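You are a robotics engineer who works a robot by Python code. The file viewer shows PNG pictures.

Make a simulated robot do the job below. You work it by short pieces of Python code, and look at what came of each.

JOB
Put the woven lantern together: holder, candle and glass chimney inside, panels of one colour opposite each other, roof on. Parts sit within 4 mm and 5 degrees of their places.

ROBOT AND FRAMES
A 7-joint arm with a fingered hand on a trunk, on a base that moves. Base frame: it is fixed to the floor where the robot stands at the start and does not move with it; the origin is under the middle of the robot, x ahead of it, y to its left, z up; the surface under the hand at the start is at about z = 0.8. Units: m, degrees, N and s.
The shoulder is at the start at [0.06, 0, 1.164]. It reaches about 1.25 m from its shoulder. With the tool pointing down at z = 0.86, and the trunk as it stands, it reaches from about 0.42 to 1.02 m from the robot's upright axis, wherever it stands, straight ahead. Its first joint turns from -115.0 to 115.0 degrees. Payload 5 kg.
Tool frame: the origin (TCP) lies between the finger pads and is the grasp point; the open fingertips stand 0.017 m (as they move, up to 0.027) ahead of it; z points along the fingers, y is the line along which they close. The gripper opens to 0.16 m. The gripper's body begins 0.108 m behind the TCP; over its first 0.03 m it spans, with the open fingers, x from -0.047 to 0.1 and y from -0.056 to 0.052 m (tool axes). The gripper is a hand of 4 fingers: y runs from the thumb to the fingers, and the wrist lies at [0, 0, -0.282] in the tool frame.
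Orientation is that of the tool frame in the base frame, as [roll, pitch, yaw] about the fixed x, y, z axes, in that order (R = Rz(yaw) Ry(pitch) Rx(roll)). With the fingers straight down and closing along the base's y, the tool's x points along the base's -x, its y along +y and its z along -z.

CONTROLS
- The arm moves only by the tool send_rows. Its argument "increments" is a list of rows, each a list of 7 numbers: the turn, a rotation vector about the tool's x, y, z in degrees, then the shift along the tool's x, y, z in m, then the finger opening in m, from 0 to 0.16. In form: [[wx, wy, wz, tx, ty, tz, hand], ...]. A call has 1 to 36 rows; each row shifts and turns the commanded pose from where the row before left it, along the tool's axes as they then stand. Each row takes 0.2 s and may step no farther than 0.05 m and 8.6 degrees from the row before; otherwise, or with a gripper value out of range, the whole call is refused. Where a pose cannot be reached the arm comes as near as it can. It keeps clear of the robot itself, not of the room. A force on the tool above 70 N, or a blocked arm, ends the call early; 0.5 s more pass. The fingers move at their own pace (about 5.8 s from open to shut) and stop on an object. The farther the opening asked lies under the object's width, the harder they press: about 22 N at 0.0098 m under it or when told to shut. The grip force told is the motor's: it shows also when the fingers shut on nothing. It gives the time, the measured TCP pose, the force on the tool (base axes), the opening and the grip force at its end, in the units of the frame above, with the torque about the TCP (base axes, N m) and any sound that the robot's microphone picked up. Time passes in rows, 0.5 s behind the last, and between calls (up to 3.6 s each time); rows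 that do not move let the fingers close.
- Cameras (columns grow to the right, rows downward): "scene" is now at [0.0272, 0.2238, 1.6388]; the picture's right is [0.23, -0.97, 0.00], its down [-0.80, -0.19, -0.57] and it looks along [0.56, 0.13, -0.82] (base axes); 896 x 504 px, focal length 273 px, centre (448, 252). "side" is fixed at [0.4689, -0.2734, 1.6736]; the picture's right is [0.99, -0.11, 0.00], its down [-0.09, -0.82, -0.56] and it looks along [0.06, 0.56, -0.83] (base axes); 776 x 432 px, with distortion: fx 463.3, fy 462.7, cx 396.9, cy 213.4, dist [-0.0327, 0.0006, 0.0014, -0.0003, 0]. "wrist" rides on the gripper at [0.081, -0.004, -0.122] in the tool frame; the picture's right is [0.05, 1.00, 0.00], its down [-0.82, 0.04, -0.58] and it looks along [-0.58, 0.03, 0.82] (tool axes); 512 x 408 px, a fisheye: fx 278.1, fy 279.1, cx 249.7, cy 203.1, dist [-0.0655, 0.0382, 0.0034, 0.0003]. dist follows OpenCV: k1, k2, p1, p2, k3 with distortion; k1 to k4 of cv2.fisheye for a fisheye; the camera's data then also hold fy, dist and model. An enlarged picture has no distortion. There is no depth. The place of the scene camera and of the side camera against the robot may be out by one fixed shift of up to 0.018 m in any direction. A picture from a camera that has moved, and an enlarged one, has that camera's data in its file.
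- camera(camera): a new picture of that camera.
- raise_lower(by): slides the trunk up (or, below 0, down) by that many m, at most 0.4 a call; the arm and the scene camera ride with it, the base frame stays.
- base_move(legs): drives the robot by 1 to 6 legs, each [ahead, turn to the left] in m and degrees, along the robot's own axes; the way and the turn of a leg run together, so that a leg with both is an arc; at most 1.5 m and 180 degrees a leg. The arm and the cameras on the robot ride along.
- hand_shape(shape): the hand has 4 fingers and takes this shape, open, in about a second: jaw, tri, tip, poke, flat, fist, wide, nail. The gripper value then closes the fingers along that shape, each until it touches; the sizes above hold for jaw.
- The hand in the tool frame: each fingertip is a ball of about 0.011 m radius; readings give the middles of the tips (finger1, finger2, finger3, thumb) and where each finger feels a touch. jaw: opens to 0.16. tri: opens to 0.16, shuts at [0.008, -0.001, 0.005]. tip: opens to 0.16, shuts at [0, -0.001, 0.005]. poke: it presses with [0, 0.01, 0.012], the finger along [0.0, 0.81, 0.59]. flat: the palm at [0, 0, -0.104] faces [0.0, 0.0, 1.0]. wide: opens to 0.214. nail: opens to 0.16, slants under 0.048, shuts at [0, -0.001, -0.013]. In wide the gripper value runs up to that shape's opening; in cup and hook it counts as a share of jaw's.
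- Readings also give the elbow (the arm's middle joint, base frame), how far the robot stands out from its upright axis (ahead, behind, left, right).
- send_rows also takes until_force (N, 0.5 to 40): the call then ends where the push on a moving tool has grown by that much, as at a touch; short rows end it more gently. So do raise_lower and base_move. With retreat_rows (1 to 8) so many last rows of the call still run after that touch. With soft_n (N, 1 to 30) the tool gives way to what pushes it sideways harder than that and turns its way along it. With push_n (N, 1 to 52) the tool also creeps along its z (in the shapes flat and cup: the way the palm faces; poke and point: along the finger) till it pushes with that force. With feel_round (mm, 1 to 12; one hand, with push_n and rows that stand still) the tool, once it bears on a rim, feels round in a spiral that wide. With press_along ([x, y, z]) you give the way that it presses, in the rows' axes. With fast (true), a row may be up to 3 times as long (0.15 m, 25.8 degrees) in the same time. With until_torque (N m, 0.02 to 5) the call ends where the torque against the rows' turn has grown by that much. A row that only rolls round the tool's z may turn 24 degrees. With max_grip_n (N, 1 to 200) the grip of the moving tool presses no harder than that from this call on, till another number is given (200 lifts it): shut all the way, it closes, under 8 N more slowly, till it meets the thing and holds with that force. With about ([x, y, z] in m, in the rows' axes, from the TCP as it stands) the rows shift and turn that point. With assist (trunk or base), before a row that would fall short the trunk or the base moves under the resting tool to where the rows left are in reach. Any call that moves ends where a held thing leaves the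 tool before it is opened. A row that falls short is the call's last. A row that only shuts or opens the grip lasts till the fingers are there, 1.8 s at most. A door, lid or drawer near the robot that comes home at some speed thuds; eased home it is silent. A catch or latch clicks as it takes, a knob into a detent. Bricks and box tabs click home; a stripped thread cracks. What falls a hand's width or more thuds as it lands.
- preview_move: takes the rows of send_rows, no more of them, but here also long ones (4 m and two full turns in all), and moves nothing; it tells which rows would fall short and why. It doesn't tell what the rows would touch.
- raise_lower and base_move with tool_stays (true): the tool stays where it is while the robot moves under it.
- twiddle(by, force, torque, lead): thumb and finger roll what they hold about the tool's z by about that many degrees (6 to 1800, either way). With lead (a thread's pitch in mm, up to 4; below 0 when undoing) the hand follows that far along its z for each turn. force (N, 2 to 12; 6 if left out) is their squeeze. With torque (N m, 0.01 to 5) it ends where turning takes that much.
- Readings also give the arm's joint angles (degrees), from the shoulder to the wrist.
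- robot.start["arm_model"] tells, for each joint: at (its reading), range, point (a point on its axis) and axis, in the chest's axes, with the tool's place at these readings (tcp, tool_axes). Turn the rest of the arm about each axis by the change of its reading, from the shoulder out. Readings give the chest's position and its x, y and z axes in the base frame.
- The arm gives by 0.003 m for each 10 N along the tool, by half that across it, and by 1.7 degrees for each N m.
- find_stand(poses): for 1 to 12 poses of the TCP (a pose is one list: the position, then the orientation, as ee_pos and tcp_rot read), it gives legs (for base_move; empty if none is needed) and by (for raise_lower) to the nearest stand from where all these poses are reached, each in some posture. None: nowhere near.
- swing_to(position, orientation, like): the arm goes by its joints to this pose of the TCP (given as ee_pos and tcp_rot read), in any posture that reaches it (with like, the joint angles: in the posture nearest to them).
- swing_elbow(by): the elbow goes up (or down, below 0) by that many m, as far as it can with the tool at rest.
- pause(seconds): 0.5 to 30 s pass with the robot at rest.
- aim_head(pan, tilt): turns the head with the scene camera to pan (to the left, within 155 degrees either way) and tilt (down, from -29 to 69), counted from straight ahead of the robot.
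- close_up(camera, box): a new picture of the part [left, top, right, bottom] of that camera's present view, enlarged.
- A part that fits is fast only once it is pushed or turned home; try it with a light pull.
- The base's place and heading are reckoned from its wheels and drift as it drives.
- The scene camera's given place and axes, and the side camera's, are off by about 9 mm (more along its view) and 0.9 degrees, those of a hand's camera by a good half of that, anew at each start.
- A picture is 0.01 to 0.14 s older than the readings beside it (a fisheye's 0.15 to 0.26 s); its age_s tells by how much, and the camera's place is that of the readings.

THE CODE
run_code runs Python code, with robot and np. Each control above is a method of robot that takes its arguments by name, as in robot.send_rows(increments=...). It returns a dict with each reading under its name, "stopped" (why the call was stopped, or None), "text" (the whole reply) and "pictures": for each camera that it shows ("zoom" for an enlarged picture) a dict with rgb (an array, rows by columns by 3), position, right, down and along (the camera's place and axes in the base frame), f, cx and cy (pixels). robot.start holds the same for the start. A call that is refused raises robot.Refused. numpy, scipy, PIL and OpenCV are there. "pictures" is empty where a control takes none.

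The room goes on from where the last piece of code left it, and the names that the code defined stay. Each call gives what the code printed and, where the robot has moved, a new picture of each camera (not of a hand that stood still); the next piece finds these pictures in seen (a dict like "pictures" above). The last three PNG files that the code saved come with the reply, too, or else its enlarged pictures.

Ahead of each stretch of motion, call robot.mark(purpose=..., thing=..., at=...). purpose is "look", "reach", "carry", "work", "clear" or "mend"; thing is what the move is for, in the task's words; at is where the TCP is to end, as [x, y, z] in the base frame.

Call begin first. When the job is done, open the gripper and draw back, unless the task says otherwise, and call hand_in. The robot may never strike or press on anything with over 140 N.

Request:
begin()

```text
The code runs in /workdir/runs/start0.
time: 0.0
ee_pos: [0.3908, 0.5048, 1.1167]
tcp_rot: [-179.9, 0.0, 180.0]
contact_force: [0.5, -0.5, 0.0]
wrist_torque: [-0.01, -0.01, 0.01]
opening: 0.1598
grip_force: 0.1
shape: jaw
fingertips: [[0.0294, 0.0905, 0.0069], [0.0006, 0.0897, 0.0071], [-0.0296, 0.0891, 0.0075], [-0.0005, -0.0919, 0.0042]]
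joint angles: [-41.4, 19.4, 18.9, 106.0, -7.5, 55.8, -26.4]
elbow: [0.2006, 0.145, 1.6224]
trunk travel left (down, up): [-0.519, 0.471]
robot x, y, heading: [-0.0007, 0.0024, 0.1]
stands out: [0.451, 0.31, 0.608, 0.35]
chest position: [0.0007, 0.0007, 1.1639]
chest axes: [[1.0, 0.0, 0.0], [0.0, 1.0, -0.0003], [0.0, 0.0003, 1.0]]
head pan, tilt: [13.0, 55.3]
at 0 s; pictures: scene, wrist, side
```

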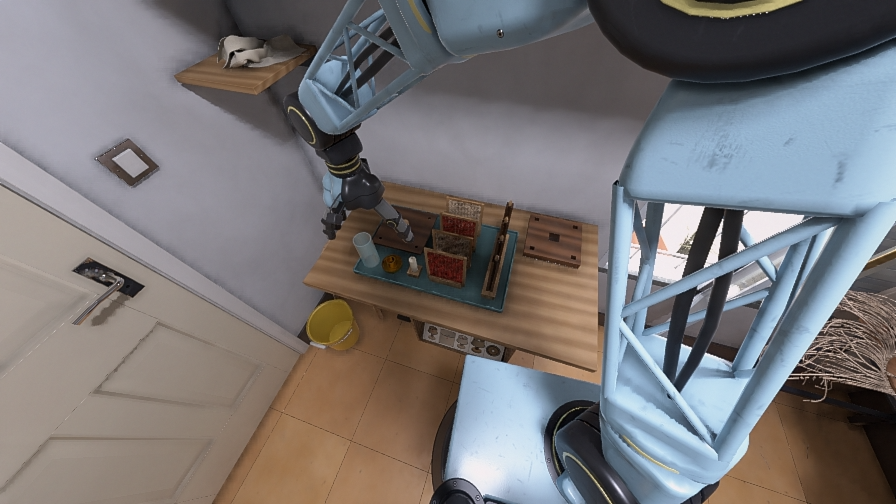

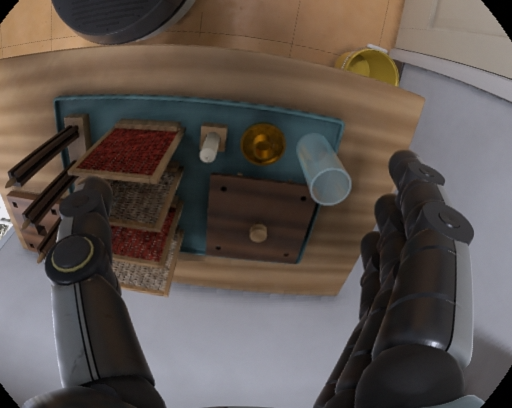

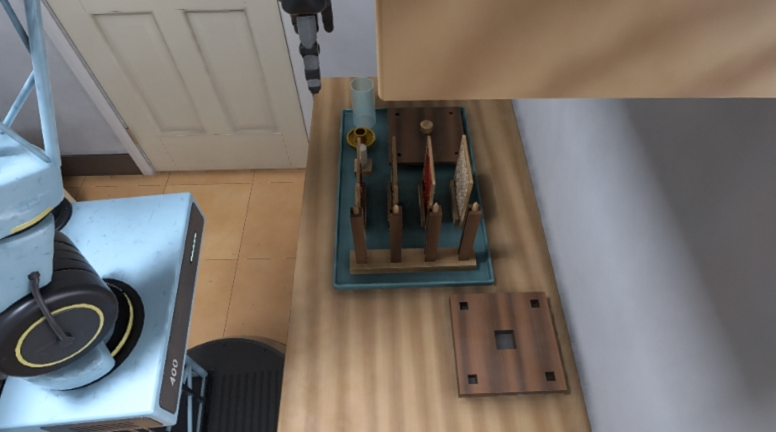

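```python
from PIL import Image
import cv2
def save(img,name): Image.fromarray(np.asarray(img).astype(np.uint8)).save(name)
print(robot.start.keys())
for k,p in robot.start['pictures'].items():
    print(k,{a:b for a,b in p.items() if a!='rgb'})
print(robot.start['arm_model'])
z1=robot.close_up(camera='side',box=[320,60,520,300])
z2=robot.close_up(camera='side',box=[430,270,590,410])
z3=robot.close_up(camera='scene',box=[340,180,600,330])
for z in (z1,z2,z3):
    print(z['text']); print({a:(b if a!='rgb' else b.shape) for a,b in z['pictures']['zoom'].items()})
```

```text
dict_keys(['stopped', 'text', 'time', 'ee_pos', 'tcp_rot', 'contact_force', 'wrist_torque', 'opening', 'grip_force', 'shape', 'fingertips', 'joint angles', 'elbow', 'trunk travel left (down, up)', 'robot x, y, heading', 'stands out', 'chest position', 'chest axes', 'head pan, tilt', 'pictures', 'arm_model'])
scene {'position': array([0.0272, 0.2238, 1.6388]), 'right': array([ 2.255e-01, -9.742e-01,  2.000e-04]), 'down': array([-0.8006, -0.1855, -0.5697]), 'along': array([ 0.5551,  0.1283, -0.8219]), 'f': 273.4, 'cx': 448.0, 'cy': 252.0, 'age_s': 0.065}
wrist {'position': array([0.3068, 0.5014, 1.2371]), 'right': array([-0.0525,  0.9987, -0.    ]), 'down': array([0.8154, 0.0429, 0.5772]), 'along': array([ 0.5764,  0.0303, -0.8166]), 'f': 278.1, 'cx': 249.7, 'cy': 203.1, 'fy': 279.1, 'dist': array([-0.0655,  0.0382,  0.0034,  0.0003]), 'model': 'fisheye', 'age_s': 0.222}
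side {'position': array([ 0.4689, -0.2734,  1.6736]), 'right': array([ 0.9942, -0.108 ,  0.    ]), 'down': array([-0.0894, -0.8232, -0.5607]), 'along': array([ 0.0605,  0.5574, -0.828 ]), 'f': 463.3, 'cx': 396.9, 'cy': 213.4, 'fy': 462.7, 'dist': array([-0.0327,  0.0006,  0.0014, -0.0003,  0.    ]), 'model': 'radial', 'age_s': 0.081}
{'at': [-41.42, 19.41, 18.92, 106.04, -7.52, 55.75, -26.42], 'range': [[-112.0, 112.0], [-18.0, 155.0], [-147.0, 147.0], [2.0, 147.0], [-164.0, 164.0], [-115.0, 115.0], [-172.0, 172.0]], 'point': [[0.06, -0.0003, -0.0999], [0.06, -0.0003, 0.0001], [0.0973, 0.0326, 0.1413], [0.204, 0.1453, 0.4574], [0.274, 0.2736, 0.4098], [0.3893, 0.5055, 0.2336], [0.3894, 0.5056, 0.1636]], 'axis': [[0.0, 0.0003, -1.0], [-0.6615, 0.7499, 0.0002], [0.2492, 0.2196, 0.9432], [-0.8551, 0.507, 0.1079], [0.368, 0.7403, -0.5626], [-0.8956, 0.4449, -0.0003], [0.0004, 0.0001, -1.0]], 'slides': [False, False, False, False, False, False, False], 'tcp': [0.3894, 0.5056, -0.0482], 'tool_axes': [[-1.0, 0.0, -0.0004], [0.0, 1.0, 0.0001], [0.0004, 0.0001, -1.0]]}
1.80 times; it has an f, cx and cy of its own
{'position': array([ 0.4689, -0.2734,  1.6736]), 'right': array([ 0.9942, -0.108 ,  0.    ]), 'down': array([-0.0894, -0.8232, -0.5607]), 'along': array([ 0.0605,  0.5574, -0.828 ]), 'f': 835.9, 'cx': 345.7, 'cy': 279.1, 'age_s': 0.081, 'rgb': (436, 776, 3)}
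3.07 times; it has an f, cx and cy of its own
{'position': array([ 0.4689, -0.2734,  1.6736]), 'right': array([ 0.9942, -0.108 ,  0.    ]), 'down': array([-0.0894, -0.8232, -0.5607]), 'along': array([ 0.0605,  0.5574, -0.828 ]), 'f': 1422.1, 'cx': 37.3, 'cy': -174.1, 'age_s': 0.081, 'rgb': (436, 776, 3)}
3.36 times; it has an f, cx and cy of its own
{'position': array([0.0272, 0.2238, 1.6388]), 'right': array([ 2.255e-01, -9.742e-01,  2.000e-04]), 'down': array([-0.8006, -0.1855, -0.5697]), 'along': array([ 0.5551,  0.1283, -0.8219]), 'f': 918.5, 'cx': 374.1, 'cy': 241.9, 'age_s': 0.065, 'rgb': (504, 896, 3)}
at 0 s; pictures: 002_zoom.png, 003_zoom.png, 004_zoom.png
```

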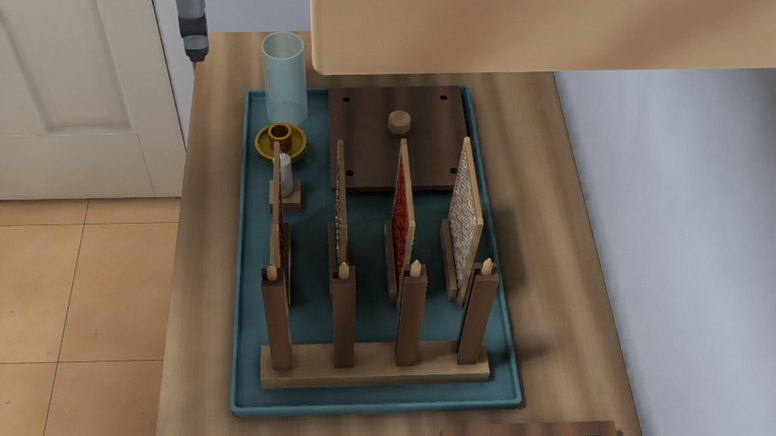

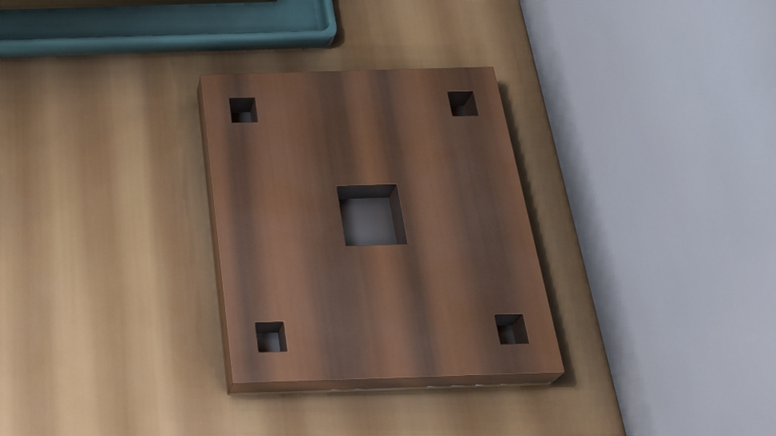

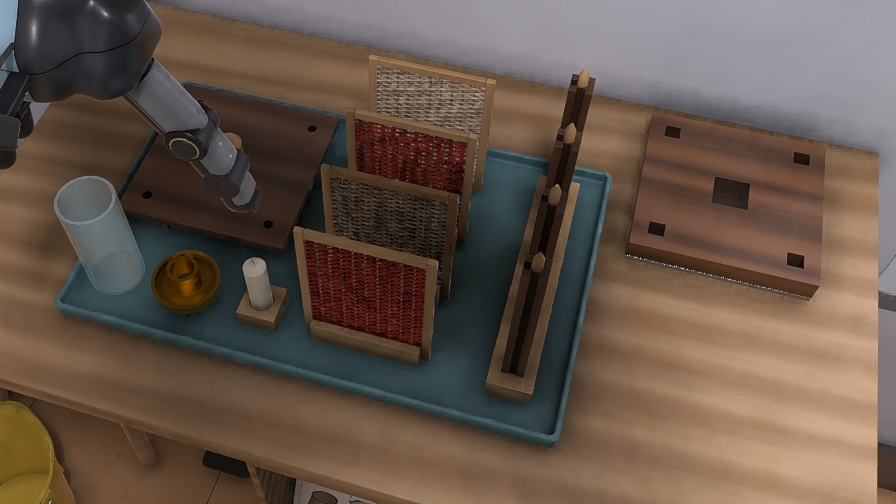

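```python
z1=robot.close_up(camera='scene',box=[405,305,525,372])
z2=robot.close_up(camera='side',box=[340,190,490,280])
z3=robot.close_up(camera='scene',box=[420,195,580,305])
```

```text
at 0 s; pictures: 005_zoom.png, 006_zoom.png, 007_zoom.png
```

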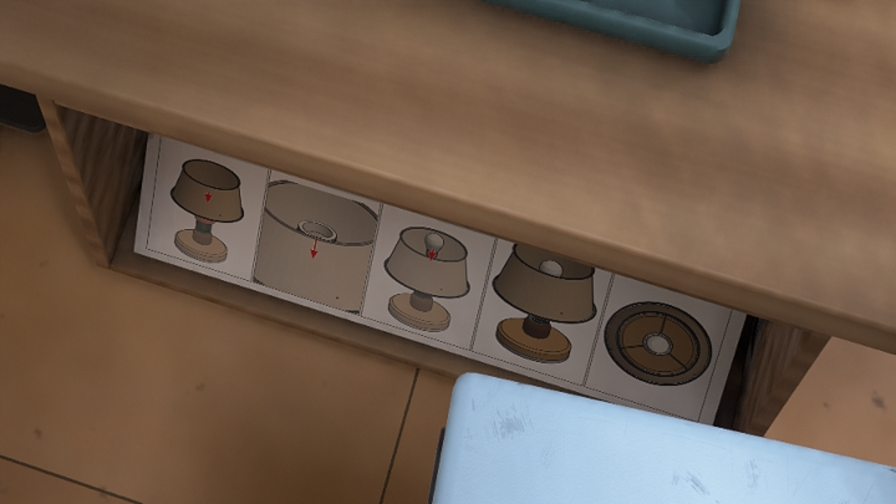

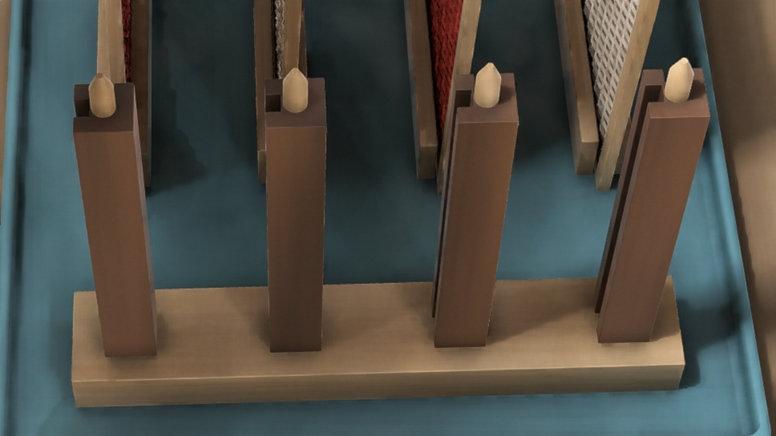

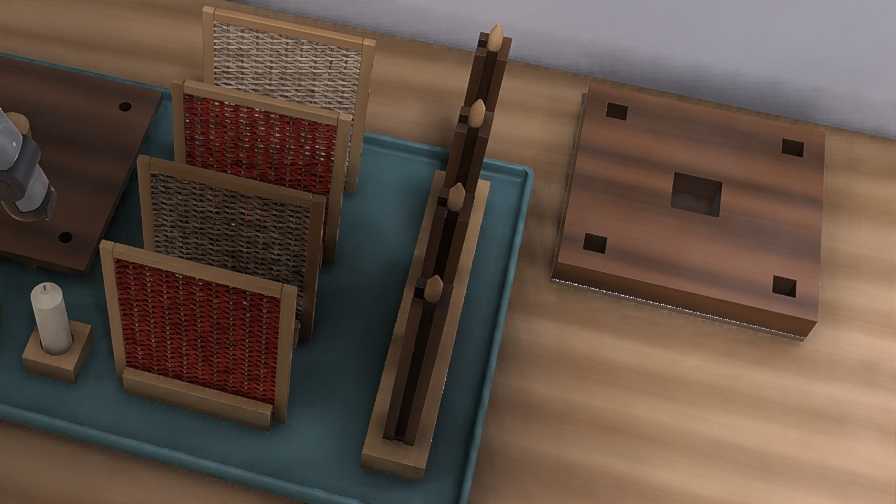

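```python
w1=robot.close_up(camera='wrist',box=[0,100,130,270])
w2=robot.close_up(camera='wrist',box=[190,110,360,220])
w3=robot.close_up(camera='wrist',box=[60,105,200,215])
for z in (w1,w2,w3):
    print(z['text']); print({a:(b if a!='rgb' else b.shape) for a,b in z['pictures']['zoom'].items()})
```

```text
1.92 times; it has an f, cx and cy of its own
{'position': array([0.3068, 0.5014, 1.2371]), 'right': array([-0.0525,  0.9987, -0.    ]), 'down': array([0.8154, 0.0429, 0.5772]), 'along': array([ 0.5764,  0.0303, -0.8166]), 'f': 534.8, 'cx': 760.9, 'cy': 315.2, 'age_s': 0.222, 'rgb': (512, 512, 3)}
2.73 times; it has an f, cx and cy of its own
{'position': array([0.3068, 0.5014, 1.2371]), 'right': array([-0.0525,  0.9987, -0.    ]), 'down': array([0.8154, 0.0429, 0.5772]), 'along': array([ 0.5764,  0.0303, -0.8166]), 'f': 759.7, 'cx': 174.0, 'cy': 373.2, 'age_s': 0.222, 'rgb': (512, 512, 3)}
2.59 times; it has an f, cx and cy of its own
{'position': array([0.3068, 0.5014, 1.2371]), 'right': array([-0.0525,  0.9987, -0.    ]), 'down': array([0.8154, 0.0429, 0.5772]), 'along': array([ 0.5764,  0.0303, -0.8166]), 'f': 720.3, 'cx': 642.1, 'cy': 402.3, 'age_s': 0.222, 'rgb': (512, 512, 3)}
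at 0 s; pictures: 008_zoom.png, 009_zoom.png, 010_zoom.png
```

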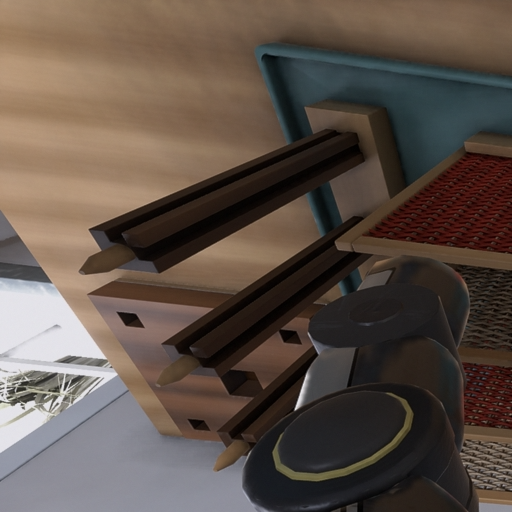

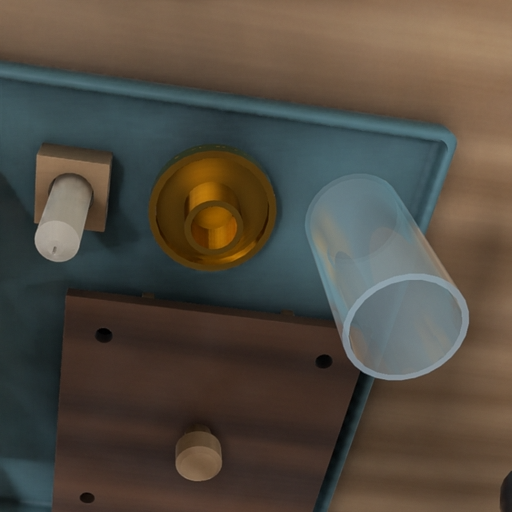

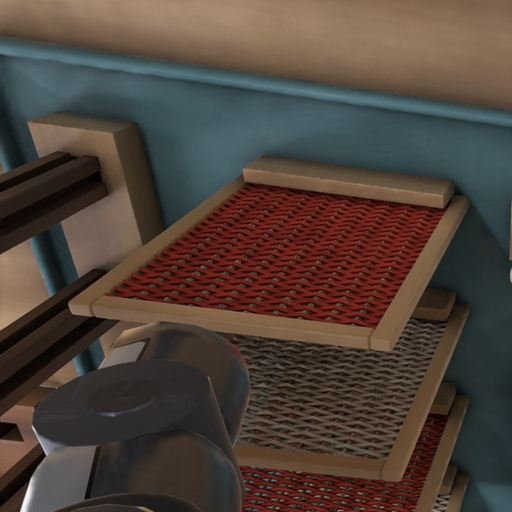

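```python
from scipy.spatial.transform import Rotation as Rot
from scipy.optimize import least_squares
np.set_printoptions(precision=4,suppress=True,linewidth=150)
Z={}
def zoom(name,cam,box,show=True):
    r=robot.close_up(camera=cam,box=[float(b) for b in box])
    p=r['pictures']['zoom']; p['cam']=cam
    Z[name]=p
    if show: save(p['rgb'],name+'.png')
    return p
def camR(p): 
    M=np.array([p['right'],p['down'],p['along']],float)
    u,s,vt=np.linalg.svd(M); return u@vt
def ray(p,u,v):
    d=np.array([(u-p['cx'])/p['f'],(v-p['cy'])/p['f'],1.0])@camR(p)
    return np.array(p['position'],float),d/np.linalg.norm(d)
def onz(p,u,v,z):
    o,d=ray(p,u,v); return o+d*(z-o[2])/d[2]
def proj(p,X):
    c=(np.asarray(X)-p['position'])@camR(p).T
    return np.stack([p['f']*c[...,0]/c[...,2]+p['cx'],p['f']*c[...,1]/c[...,2]+p['cy']],-1)
def tri(obs):
    A=np.zeros((3,3));b=np.zeros(3)
    rs=[ray(*o) for o in obs]
    for o,d in rs:
        M=np.eye(3)-np.outer(d,d);A+=M;b+=M@o
    X=np.linalg.solve(A,b)
    return X,[float(np.linalg.norm(np.cross(X-o,d))) for o,d in rs]
zoom('s_small','side',[300,110,429,182])
zoom('c_small','scene',[320,210,469,294])
zoom('s_roof','side',[360,100,489,172])
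```

```text
at 0 s; pictures: s_small.png, c_small.png, s_roof.png
```

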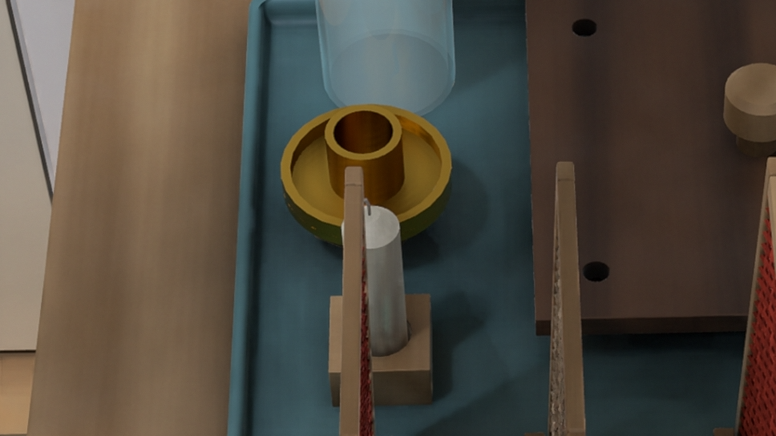

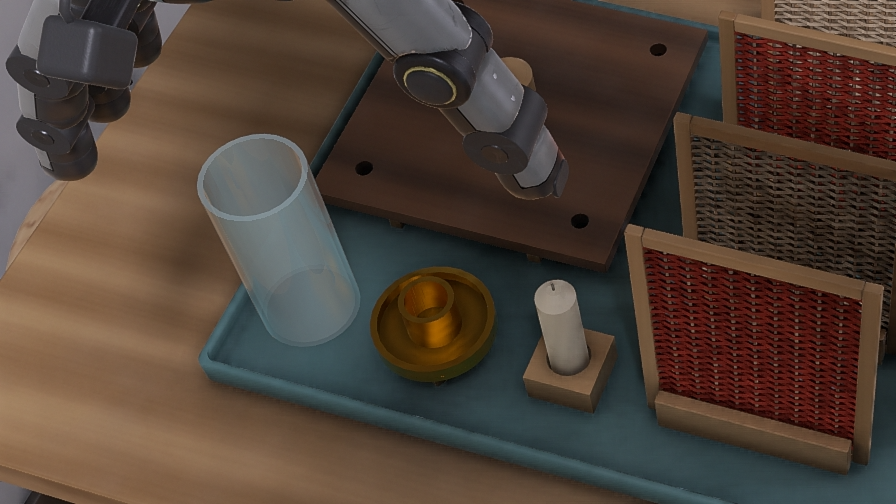

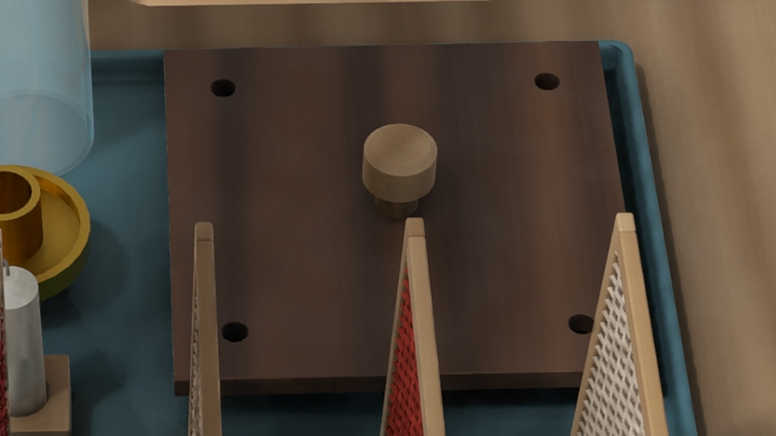

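```python
zoom('c_base','scene',[465,195,614,279])
zoom('c_pan','scene',[390,190,539,274])
zoom('c_pan2','scene',[390,235,539,319])
```

```text
at 0 s; pictures: c_base.png, c_pan.png, c_pan2.png
```

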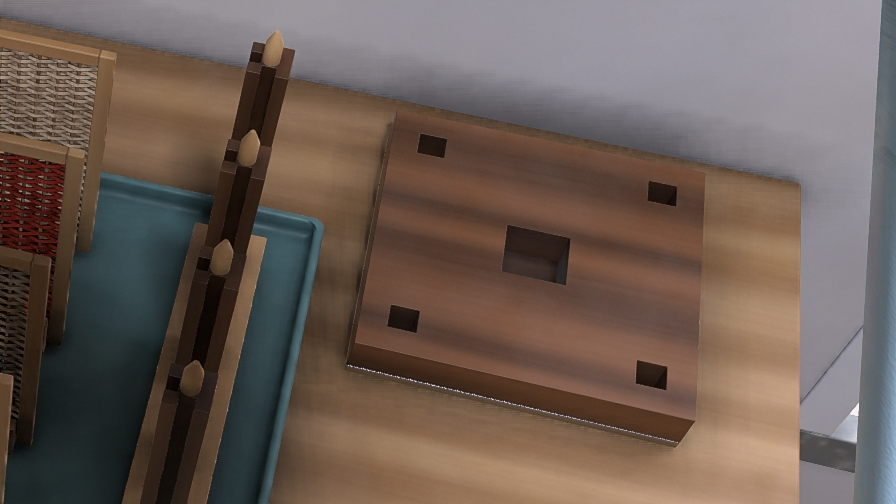

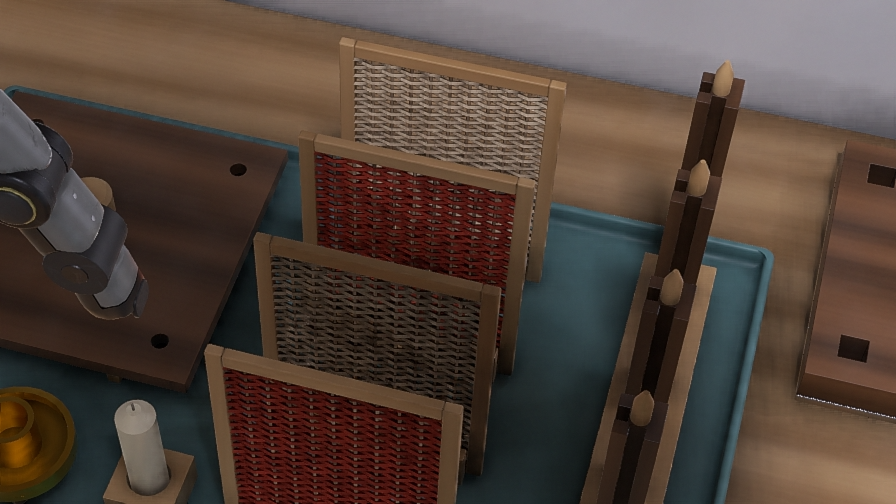

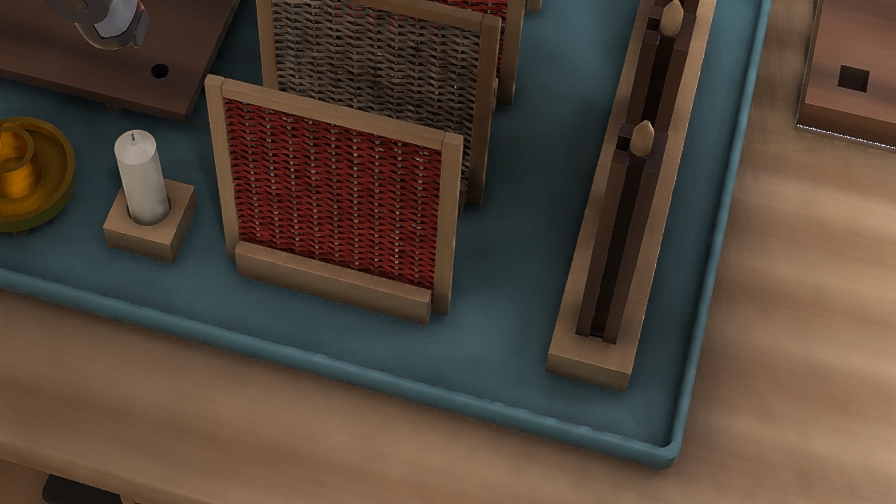

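```python
zoom('s_base1','side',[440,280,569,352])
zoom('s_base2','side',[446,330,575,402])
zoom('s_pan','side',[350,155,490,233])
```

```text
at 0 s; pictures: s_base1.png, s_base2.png, s_pan.png
```

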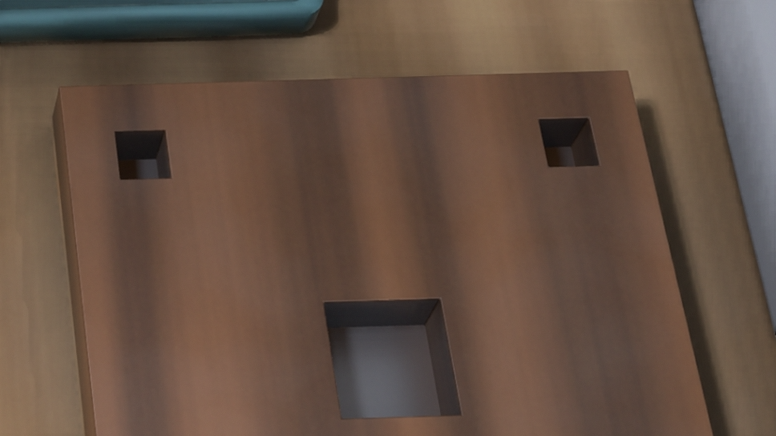

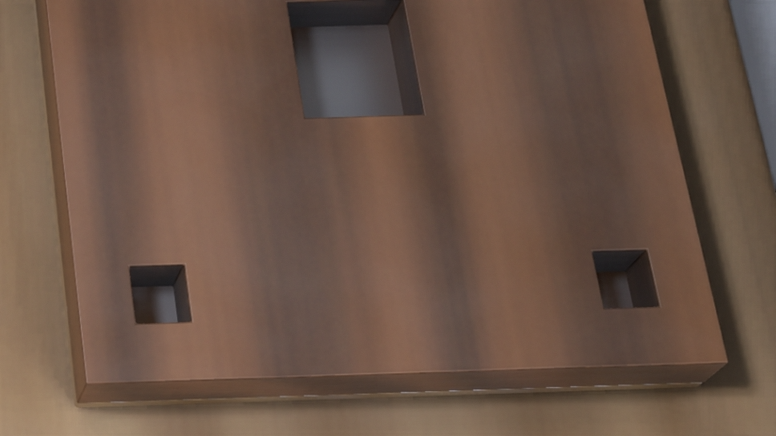

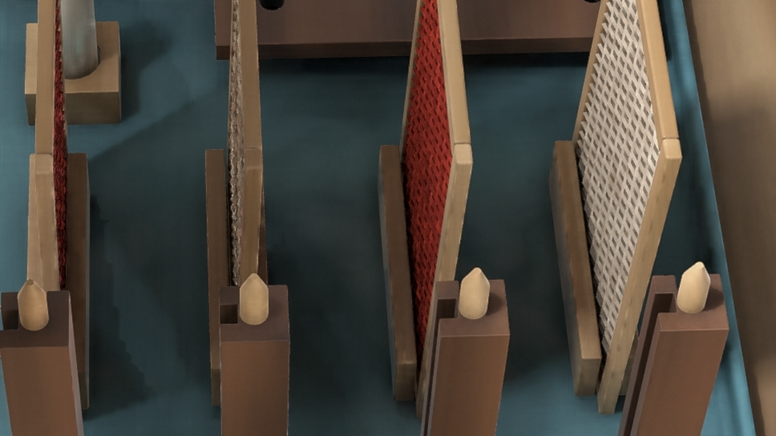

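```python
Z['w1']=w1['pictures']['zoom'];Z['w2']=w2['pictures']['zoom'];Z['w3']=w3['pictures']['zoom']
for k in ('w1','w2','w3'): Z[k]['cam']='wrist'
OBS={
'b_pp':[('c_base',397,112),('s_base1',628,71)],
'b_mp':[('c_base',355,342),('s_base1',60,87)],
'b_mm':[('c_base',695,420),('s_base2',86,383),('w1',88,294)],
'b_pm':[('c_base',705,171),('s_base2',727,362),('w1',161,434)],
'h_pp':[('c_base',432,145.5),('s_base1',569,142.5)],
'h_mp':[('c_base',404,318.5),('s_base1',143,154.5),('w1',293,337)],
'h_mm':[('c_base',652,375),('s_base2',160,294),('w1',131,319)],
'h_pm':[('c_base',662.5,193),('s_base2',626,279),('w1',199,424)],
'tip1':[('c_pan',645,391),('s_pan',30,280),('w1',81,271)],
'tip2':[('c_pan',675,270),('s_pan',253,274),('w1',158,384)],
'tip3':[('c_pan',703,161),('s_pan',477,269),('w1',215,469)],
'tip4':[('c_pan',727,62),('s_pan',700,263)],
'r_mm':[('c_small',580,221),('s_roof',235,332),('w2',104,335)],
'r_mp':[('c_small',364,168),('s_roof',223,88),('w2',323.5,361)],
'r_pm':[('c_small',658,49.5),('s_roof',581,324),('w2',87,497.5)],
'knob':[('s_roof',400,149),('w2',198.5,459)],
'hold_top':[('c_small',426,299),('s_small',363,132),('w2',214,227)],
'hold_rim':[('c_small',433,319),('s_small',366,163),('w2',213,210)],
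'chim_top':[('c_small',253,177.5),('w2',405,327)],
'wick':[('c_small',552,284),('s_small',366,200),('w2',52,253)],
'p1L':[('c_pan',214,348),('s_small',354,175),('w3',381,343)],
'p1R':[('c_pan',454,405),('s_pan',41,164),('w3',80,308)],
'p2L':[('c_pan',262,236),('s_roof',204,230)],
'p2R':[('c_pan',491,289),('s_pan',253,158)],
'p3L':[('c_pan',307,135),('s_roof',415,226)],
'p3R':[('c_pan',526,182),('s_pan',463,153)],
'p4L':[('c_pan',348,41),('s_roof',626,222)],
'p4R':[('c_pan',558,85),('s_pan',672,149)],
}
for k,o in OBS.items():
    X,e=tri([(Z[n],u,v) for n,u,v in o]); print(k,X,np.array(e)*1000)
```

```text
b_pp [0.7965 0.0713 0.856 ] [6.3202 6.3202]
b_mp [0.613  0.085  0.8537] [4.57 4.57]
b_mm [ 0.6046 -0.0996  0.8374] [13.3078  6.5894  9.3545]
b_pm [ 0.7811 -0.1147  0.8526] [13.4857  1.7646 11.8577]
h_pp [0.7701 0.0485 0.8586] [6.4976 6.4976]
h_mp [0.6433 0.0637 0.8349] [11.1746  7.6067  7.4661]
h_mm [ 0.6309 -0.077   0.8377] [12.9225  6.4516  8.962 ]
h_pm [ 0.7693 -0.087   0.8404] [13.8159  7.3027  8.813 ]
tip1 [0.4522 0.1887 1.0253] [7.781  4.7311 4.8958]
tip2 [0.522  0.1836 1.0265] [8.6042 5.8734 4.9778]
tip3 [0.5916 0.178  1.0276] [9.2752 6.4801 5.0351]
tip4 [0.6559 0.1688 1.0392] [6.802 6.802]
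r_mm [0.5609 0.4664 0.8345] [5.116  8.3053 5.3848]
r_mp [0.5705 0.6062 0.8354] [3.581  9.1554 6.2225]
r_pm [0.6991 0.4544 0.8384] [6.4011 9.4763 5.0803]
knob [0.6328 0.5319 0.8623] [5.685 5.685]
hold_top [0.4726 0.5273 0.8607] [4.2394 7.9308 5.2457]
hold_rim [0.472  0.5273 0.8413] [4.3284 6.8195 5.0551]
chim_top [0.4998 0.6264 0.9157] [0.1848 0.1848]
wick [0.4712 0.4476 0.9048] [4.3981 6.979  4.3374]
p1L [0.468  0.3958 0.9735] [6.2551 6.8624 3.1512]
p1R [0.4586 0.2744 0.9754] [7.7939 6.5087 4.3243]
p2L [0.5376 0.3849 0.9817] [6.4206 6.4206]
p2R [0.5281 0.2641 0.9856] [5.7132 5.7132]
p3L [0.6093 0.3786 0.9829] [6.9563 6.9563]
p3R [0.5998 0.2583 0.9871] [6.4962 6.4962]
p4L [0.6811 0.3723 0.9845] [7.8527 7.8527]
p4R [0.6711 0.2524 0.988 ] [7.2683 7.2683]
at 0 s; pictures: none, as the robot has not moved
```

```python
# keep some further sharp views from the start pose (free)
zoom('c_hand','scene',[300,160,449,244],show=False)
zoom('s_hand','side',[260,20,389,100],show=False)
zoom('s_chim','side',[300,65,429,137],show=False)
zoom('s_post','side',[345,195,490,276],show=False)
robot.mark(purpose='look',thing='shelf above the table',at=[0.391,0.505,1.117])
r=robot.aim_head(pan=0,tilt=32)
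print(r['text'])
```

```text
time: 1.3
ee_pos: [0.3908, 0.5048, 1.1167]
tcp_rot: [-179.9, 0.0, 180.0]
contact_force: [0.8, 0.6, 1.3]
wrist_torque: [-0.01, 0.02, -0.03]
opening: 0.1598
grip_force: 0.0
shape: jaw
fingertips: [[0.0294, 0.0905, 0.0069], [0.0006, 0.0897, 0.0071], [-0.0296, 0.0891, 0.0075], [-0.0005, -0.0919, 0.0042]]
joint angles: [-41.4, 19.4, 18.9, 106.0, -7.5, 55.8, -26.4]
elbow: [0.2006, 0.145, 1.6224]
trunk travel left (down, up): [-0.519, 0.471]
robot x, y, heading: [-0.0007, 0.0024, 0.1]
stands out: [0.451, 0.31, 0.608, 0.35]
chest position: [0.0007, 0.0007, 1.1639]
chest axes: [[1.0, 0.0, 0.0], [0.0, 1.0, -0.0003], [0.0, 0.0003, 1.0]]
head pan, tilt: [-0.1, 32.0]
at 1 s; pictures: scene, wrist, side, 021_zoom.png, 022_zoom.png, 023_zoom.png
```

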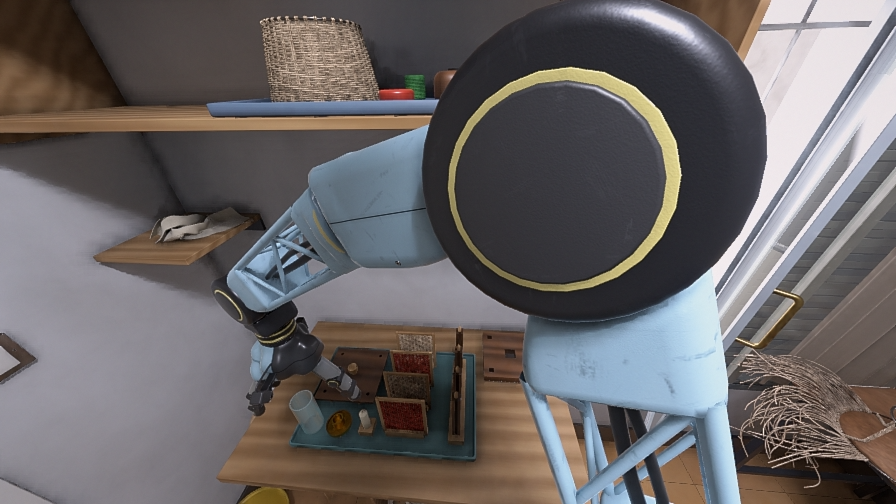

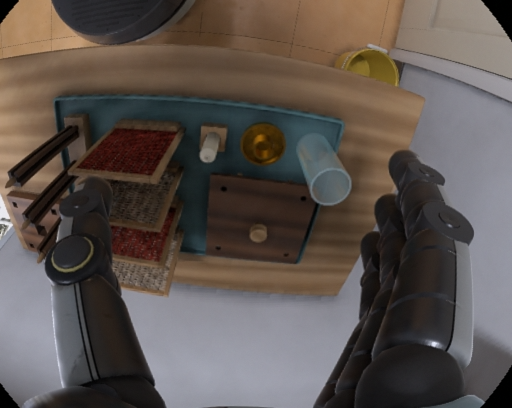

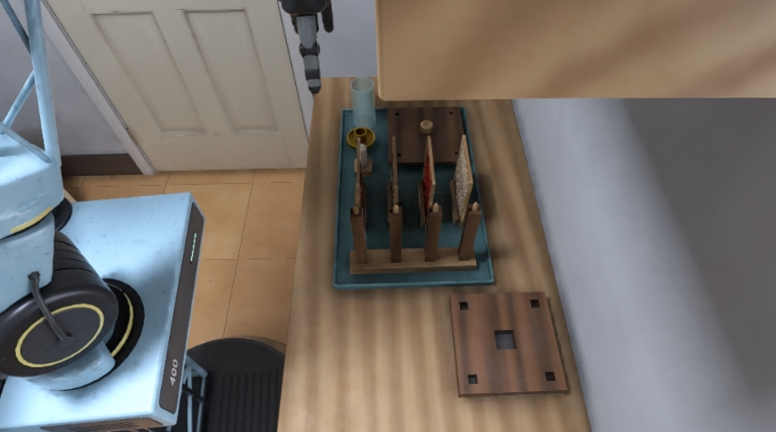

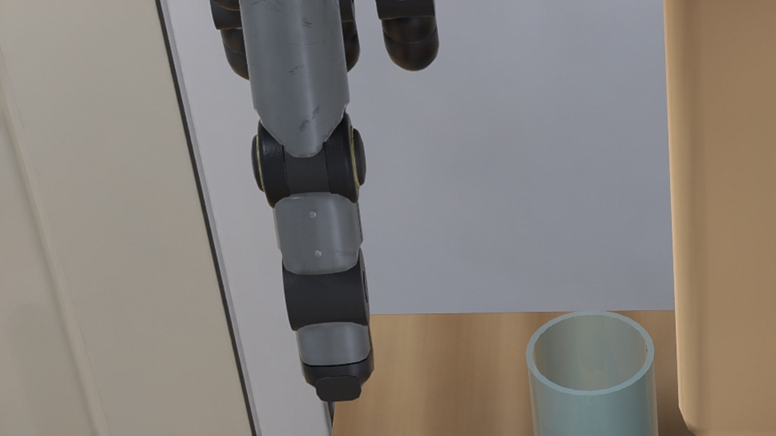

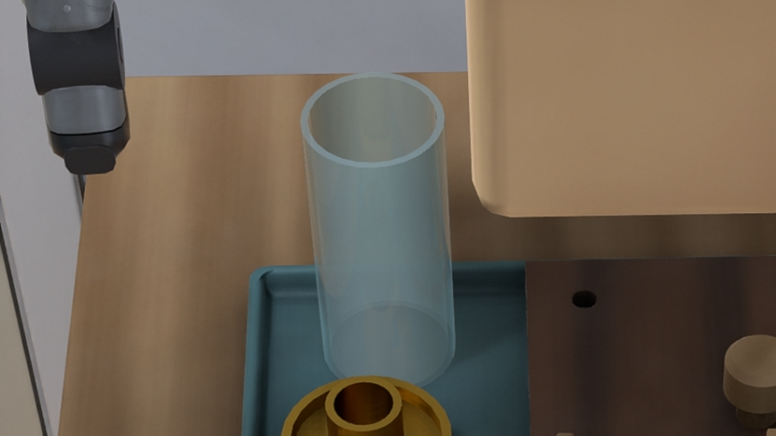

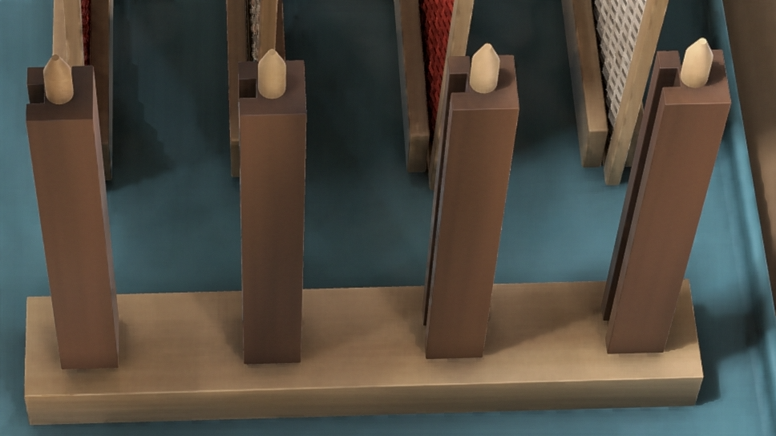

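```python
sc=seen['scene']; print({a:b for a,b in sc.items() if a!='rgb'})
Z['scene1']=sc; sc['cam']='scene'
# lower front edge plane from scene
o,d1=ray(sc,0,132); _,d2=ray(sc,420,129)
n=np.cross(d1,d2); 
ed=np.cross(n,[0,0,1]); ed/=np.linalg.norm(ed); print('edge dir',ed)
for uv in [(472,183),(490,212),(776,213)]:
    o2,dd=ray(Z['s_chim'],*uv)
    t=((o-o2)@n)/(dd@n); print(uv,o2+t*dd)
# cabinet right side front edge from scene (745,55),(772,0)
for z in (1.55,1.6,1.7):
    oo,dd=ray(sc,745,58); print(oo+dd*(0.47-oo[0])/dd[0])
zoom('c1_a','scene',[280,340,429,424]);zoom('c1_b','scene',[380,320,529,404]);zoom('c1_c','scene',[340,385,489,469])
```

```text
{'position': array([0.0558, 0.2035, 1.6811]), 'right': array([-0.0012, -1.    ,  0.0003]), 'down': array([-0.5298,  0.0004, -0.8481]), 'along': array([ 0.8481, -0.0012, -0.5298]), 'f': 273.4, 'cx': 448.0, 'cy': 252.0, 'age_s': 0.071}
edge dir [-0.0493  0.9988  0.    ]
(472, 183) [ 0.4719 -0.2212  1.6274]
(490, 212) [ 0.4722 -0.2223  1.6274]
(776, 213) [ 0.4793 -0.222   1.6264]
[ 0.47   -0.165   1.7056]
[ 0.47   -0.165   1.7056]
[ 0.47   -0.165   1.7056]
at 1 s; pictures: c1_a.png, c1_b.png, c1_c.png
```

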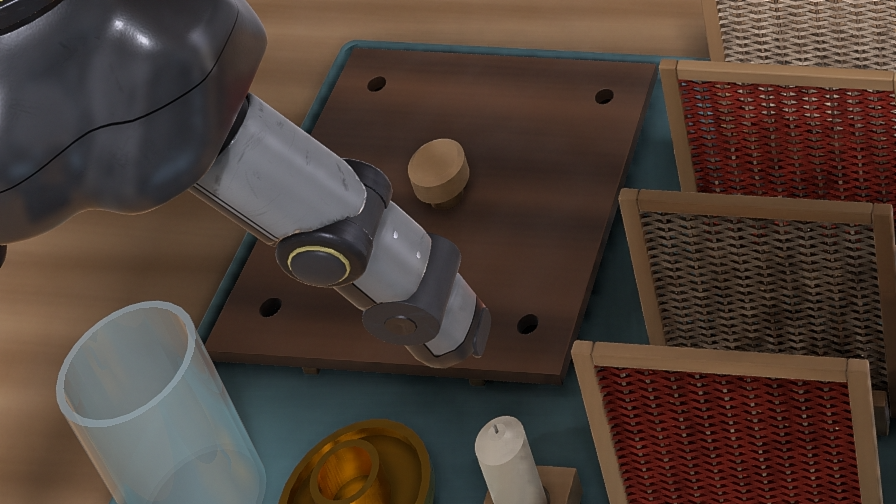

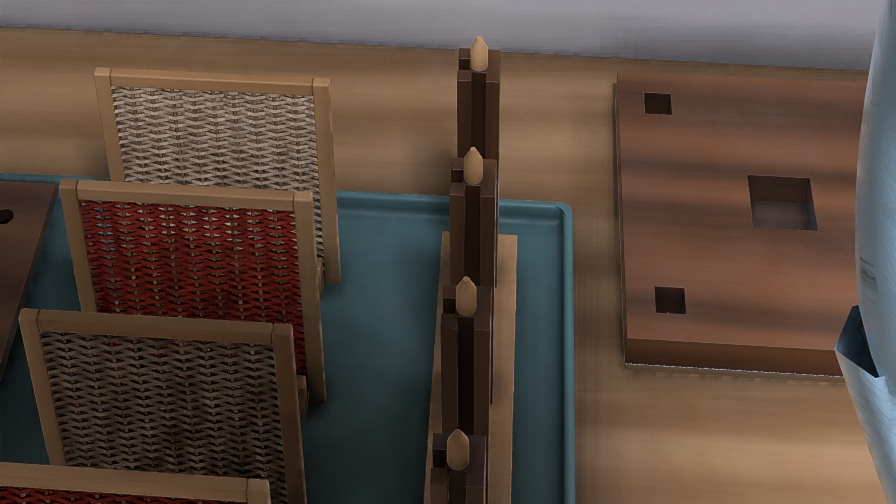

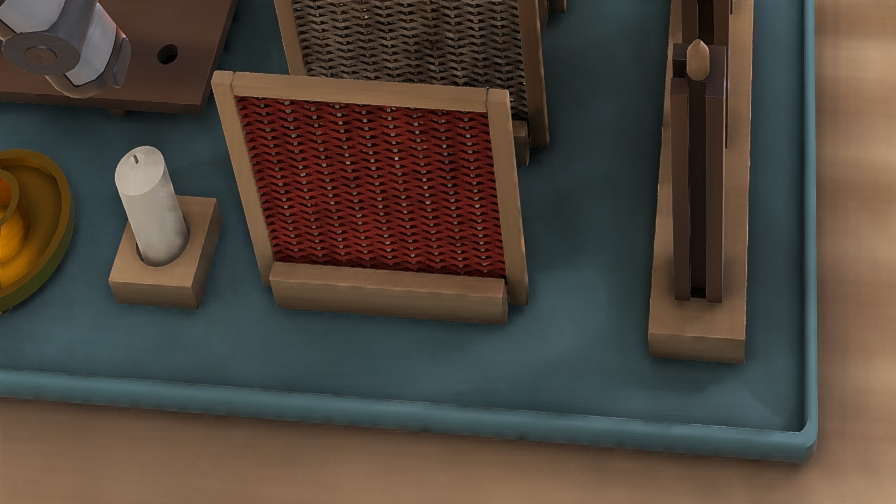

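```python
s0=robot.start['pictures']['scene']; s0['cam']='scene'; Z['scene0']=s0
p=zoom('s_floor','side',[40,110,330,230],show=False)
zoom('c1_corner','scene',[0,0,330,290])
zoom('c1_right','scene',[640,0,896,400])
zoom('s_wall','side',[480,90,776,432])
```

```text
at 1 s; pictures: c1_corner.png, c1_right.png, s_wall.png
```

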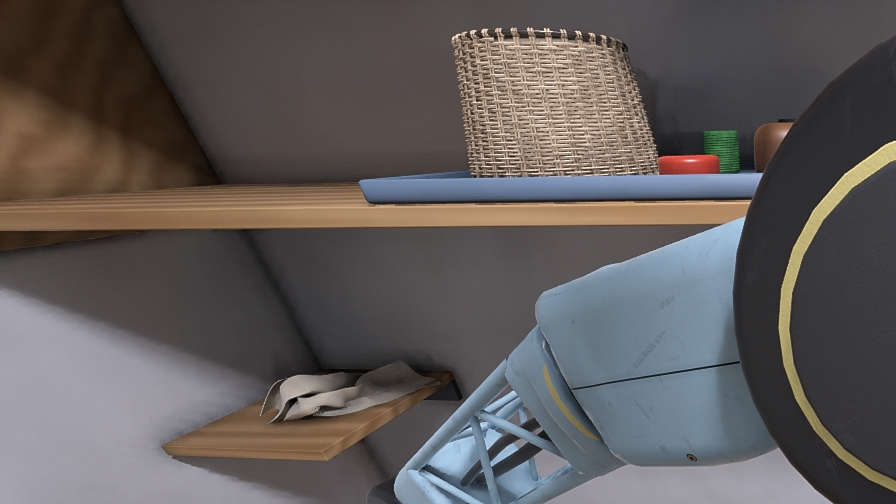

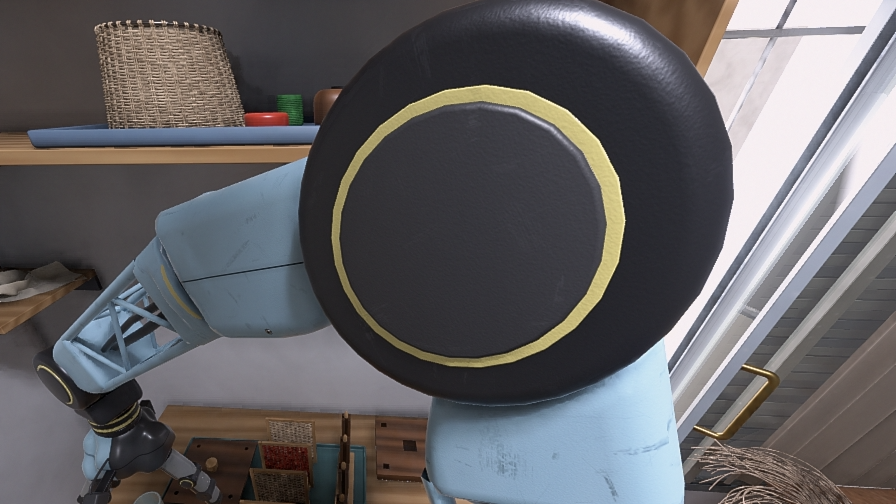

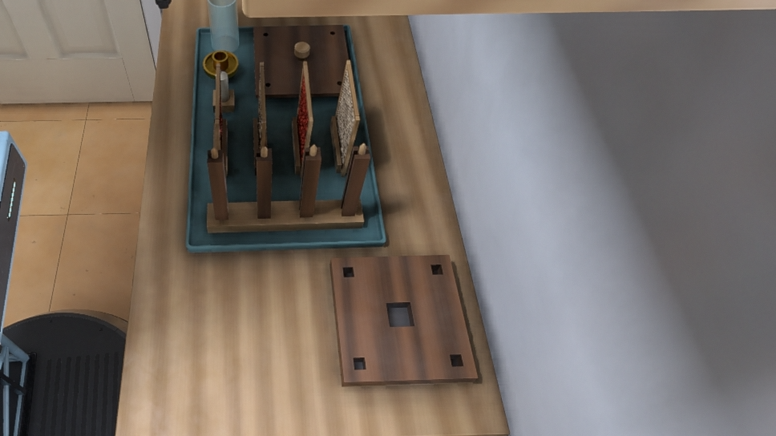

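```python
save(Z['s_floor']['rgb'],'a.png')
sd=seen['side']
def undist_side(u,v):
    K=np.array([[sd['f'],0,sd['cx']],[0,sd['fy'],sd['cy']],[0,0,1]])
    q=cv2.undistortPoints(np.array([[[u,v]]],float),K,sd['dist'])[0,0]
    return q[0]*sd['f']+sd['cx'],q[1]*sd['f']+sd['cy']
for uv in [(66,176),(140,175),(160,171),(303,168)]:
    print(onz(sd,*undist_side(*uv),0))
for uv in [(513,100),(589,425),(316,92),(280,428),(340,77)]:
    print('table',onz(sd,*undist_side(*uv),0.81))
for uv in [(122,0),(222,182),(245,235),(318,362),(380,465)]:
    o,d=ray(Z['c1_corner'],*uv); print(o,d,d[0]/d[1])
for uv in [(305,352),(215,498),(318,312)]:
    print('floor',onz(s0,*uv,0))
for uv in [(304,281),(597,368),(598,225),(385,181)]:
    print('table',onz(s0,*uv,0.81))
for uv in [(318,321),(218,476)]:
    print('table',onz(sc,*uv,0.81))
```

```text
[-0.9323  1.2347 -0.    ]
[-0.579   1.1999 -0.    ]
[-0.4887  1.2138  0.    ]
[0.1819 1.1565 0.    ]
table [0.8857 0.6444 0.81  ]
table [ 0.8155 -0.1688  0.81  ]
table [0.3544 0.7337 0.81  ]
table [ 0.2835 -0.1146  0.81  ]
table [0.4225 0.7892 0.81  ]
[0.0558 0.2035 1.6811] [0.6901 0.7119 0.1298] 0.9693996205595945
[0.0558 0.2035 1.6811] [ 0.6956  0.7171 -0.0448] 0.9699825468478174
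[0.0558 0.2035 1.6811] [ 0.6882  0.7176 -0.1073] 0.9590653721911481
[0.0558 0.2035 1.6811] [ 0.6662  0.6906 -0.2813] 0.9646948480567943
[0.0558 0.2035 1.6811] [ 0.6269  0.6412 -0.4426] 0.9775739555879098
floor [0.2567 1.1305 0.    ]
floor [-0.4118  1.1959  0.    ]
floor [0.4981 1.1771 0.    ]
table [0.3572 0.8078 0.81  ]
table [ 0.2908 -0.1513  0.81  ]
table [ 0.8478 -0.1962  0.81  ]
table [0.9016 0.7169 0.81  ]
table [0.8929 0.7589 0.81  ]
table [0.351  0.8011 0.81  ]
at 1 s; pictures: a.png
```

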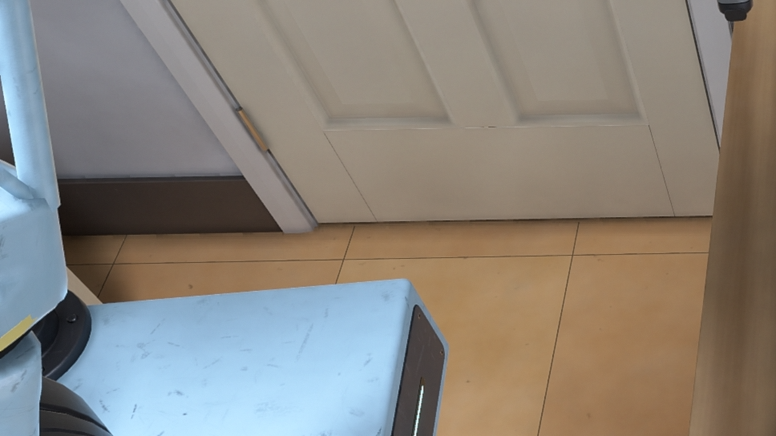

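```python
import time
for k,p in Z.items():
    p['pose']='side' if p['cam']=='side' else (p['cam']+('1' if k.startswith('c1') or k=='scene1' else '0'))
t=time.time()
zoom('c1_brk','scene',[200,180,349,264],show=False)['pose']='scene1'
zoom('w0_roof','wrist',[200,165,325,270],show=False)['pose']='wrist0'
zoom('w0_hold','wrist',[220,110,305,178],show=False)['pose']='wrist0'
zoom('w0_chim','wrist',[280,125,370,210],show=False)['pose']='wrist0'
zoom('w0_pan','wrist',[100,170,200,305])['pose']='wrist0'
zoom('w0_th','wrist',[50,160,135,240])['pose']='wrist0'
zoom('w0_f','wrist',[345,140,465,270])['pose']='wrist0'
print(time.time()-t)
```

```text
8.831648349761963
at 1 s; pictures: w0_pan.png, w0_th.png, w0_f.png
```

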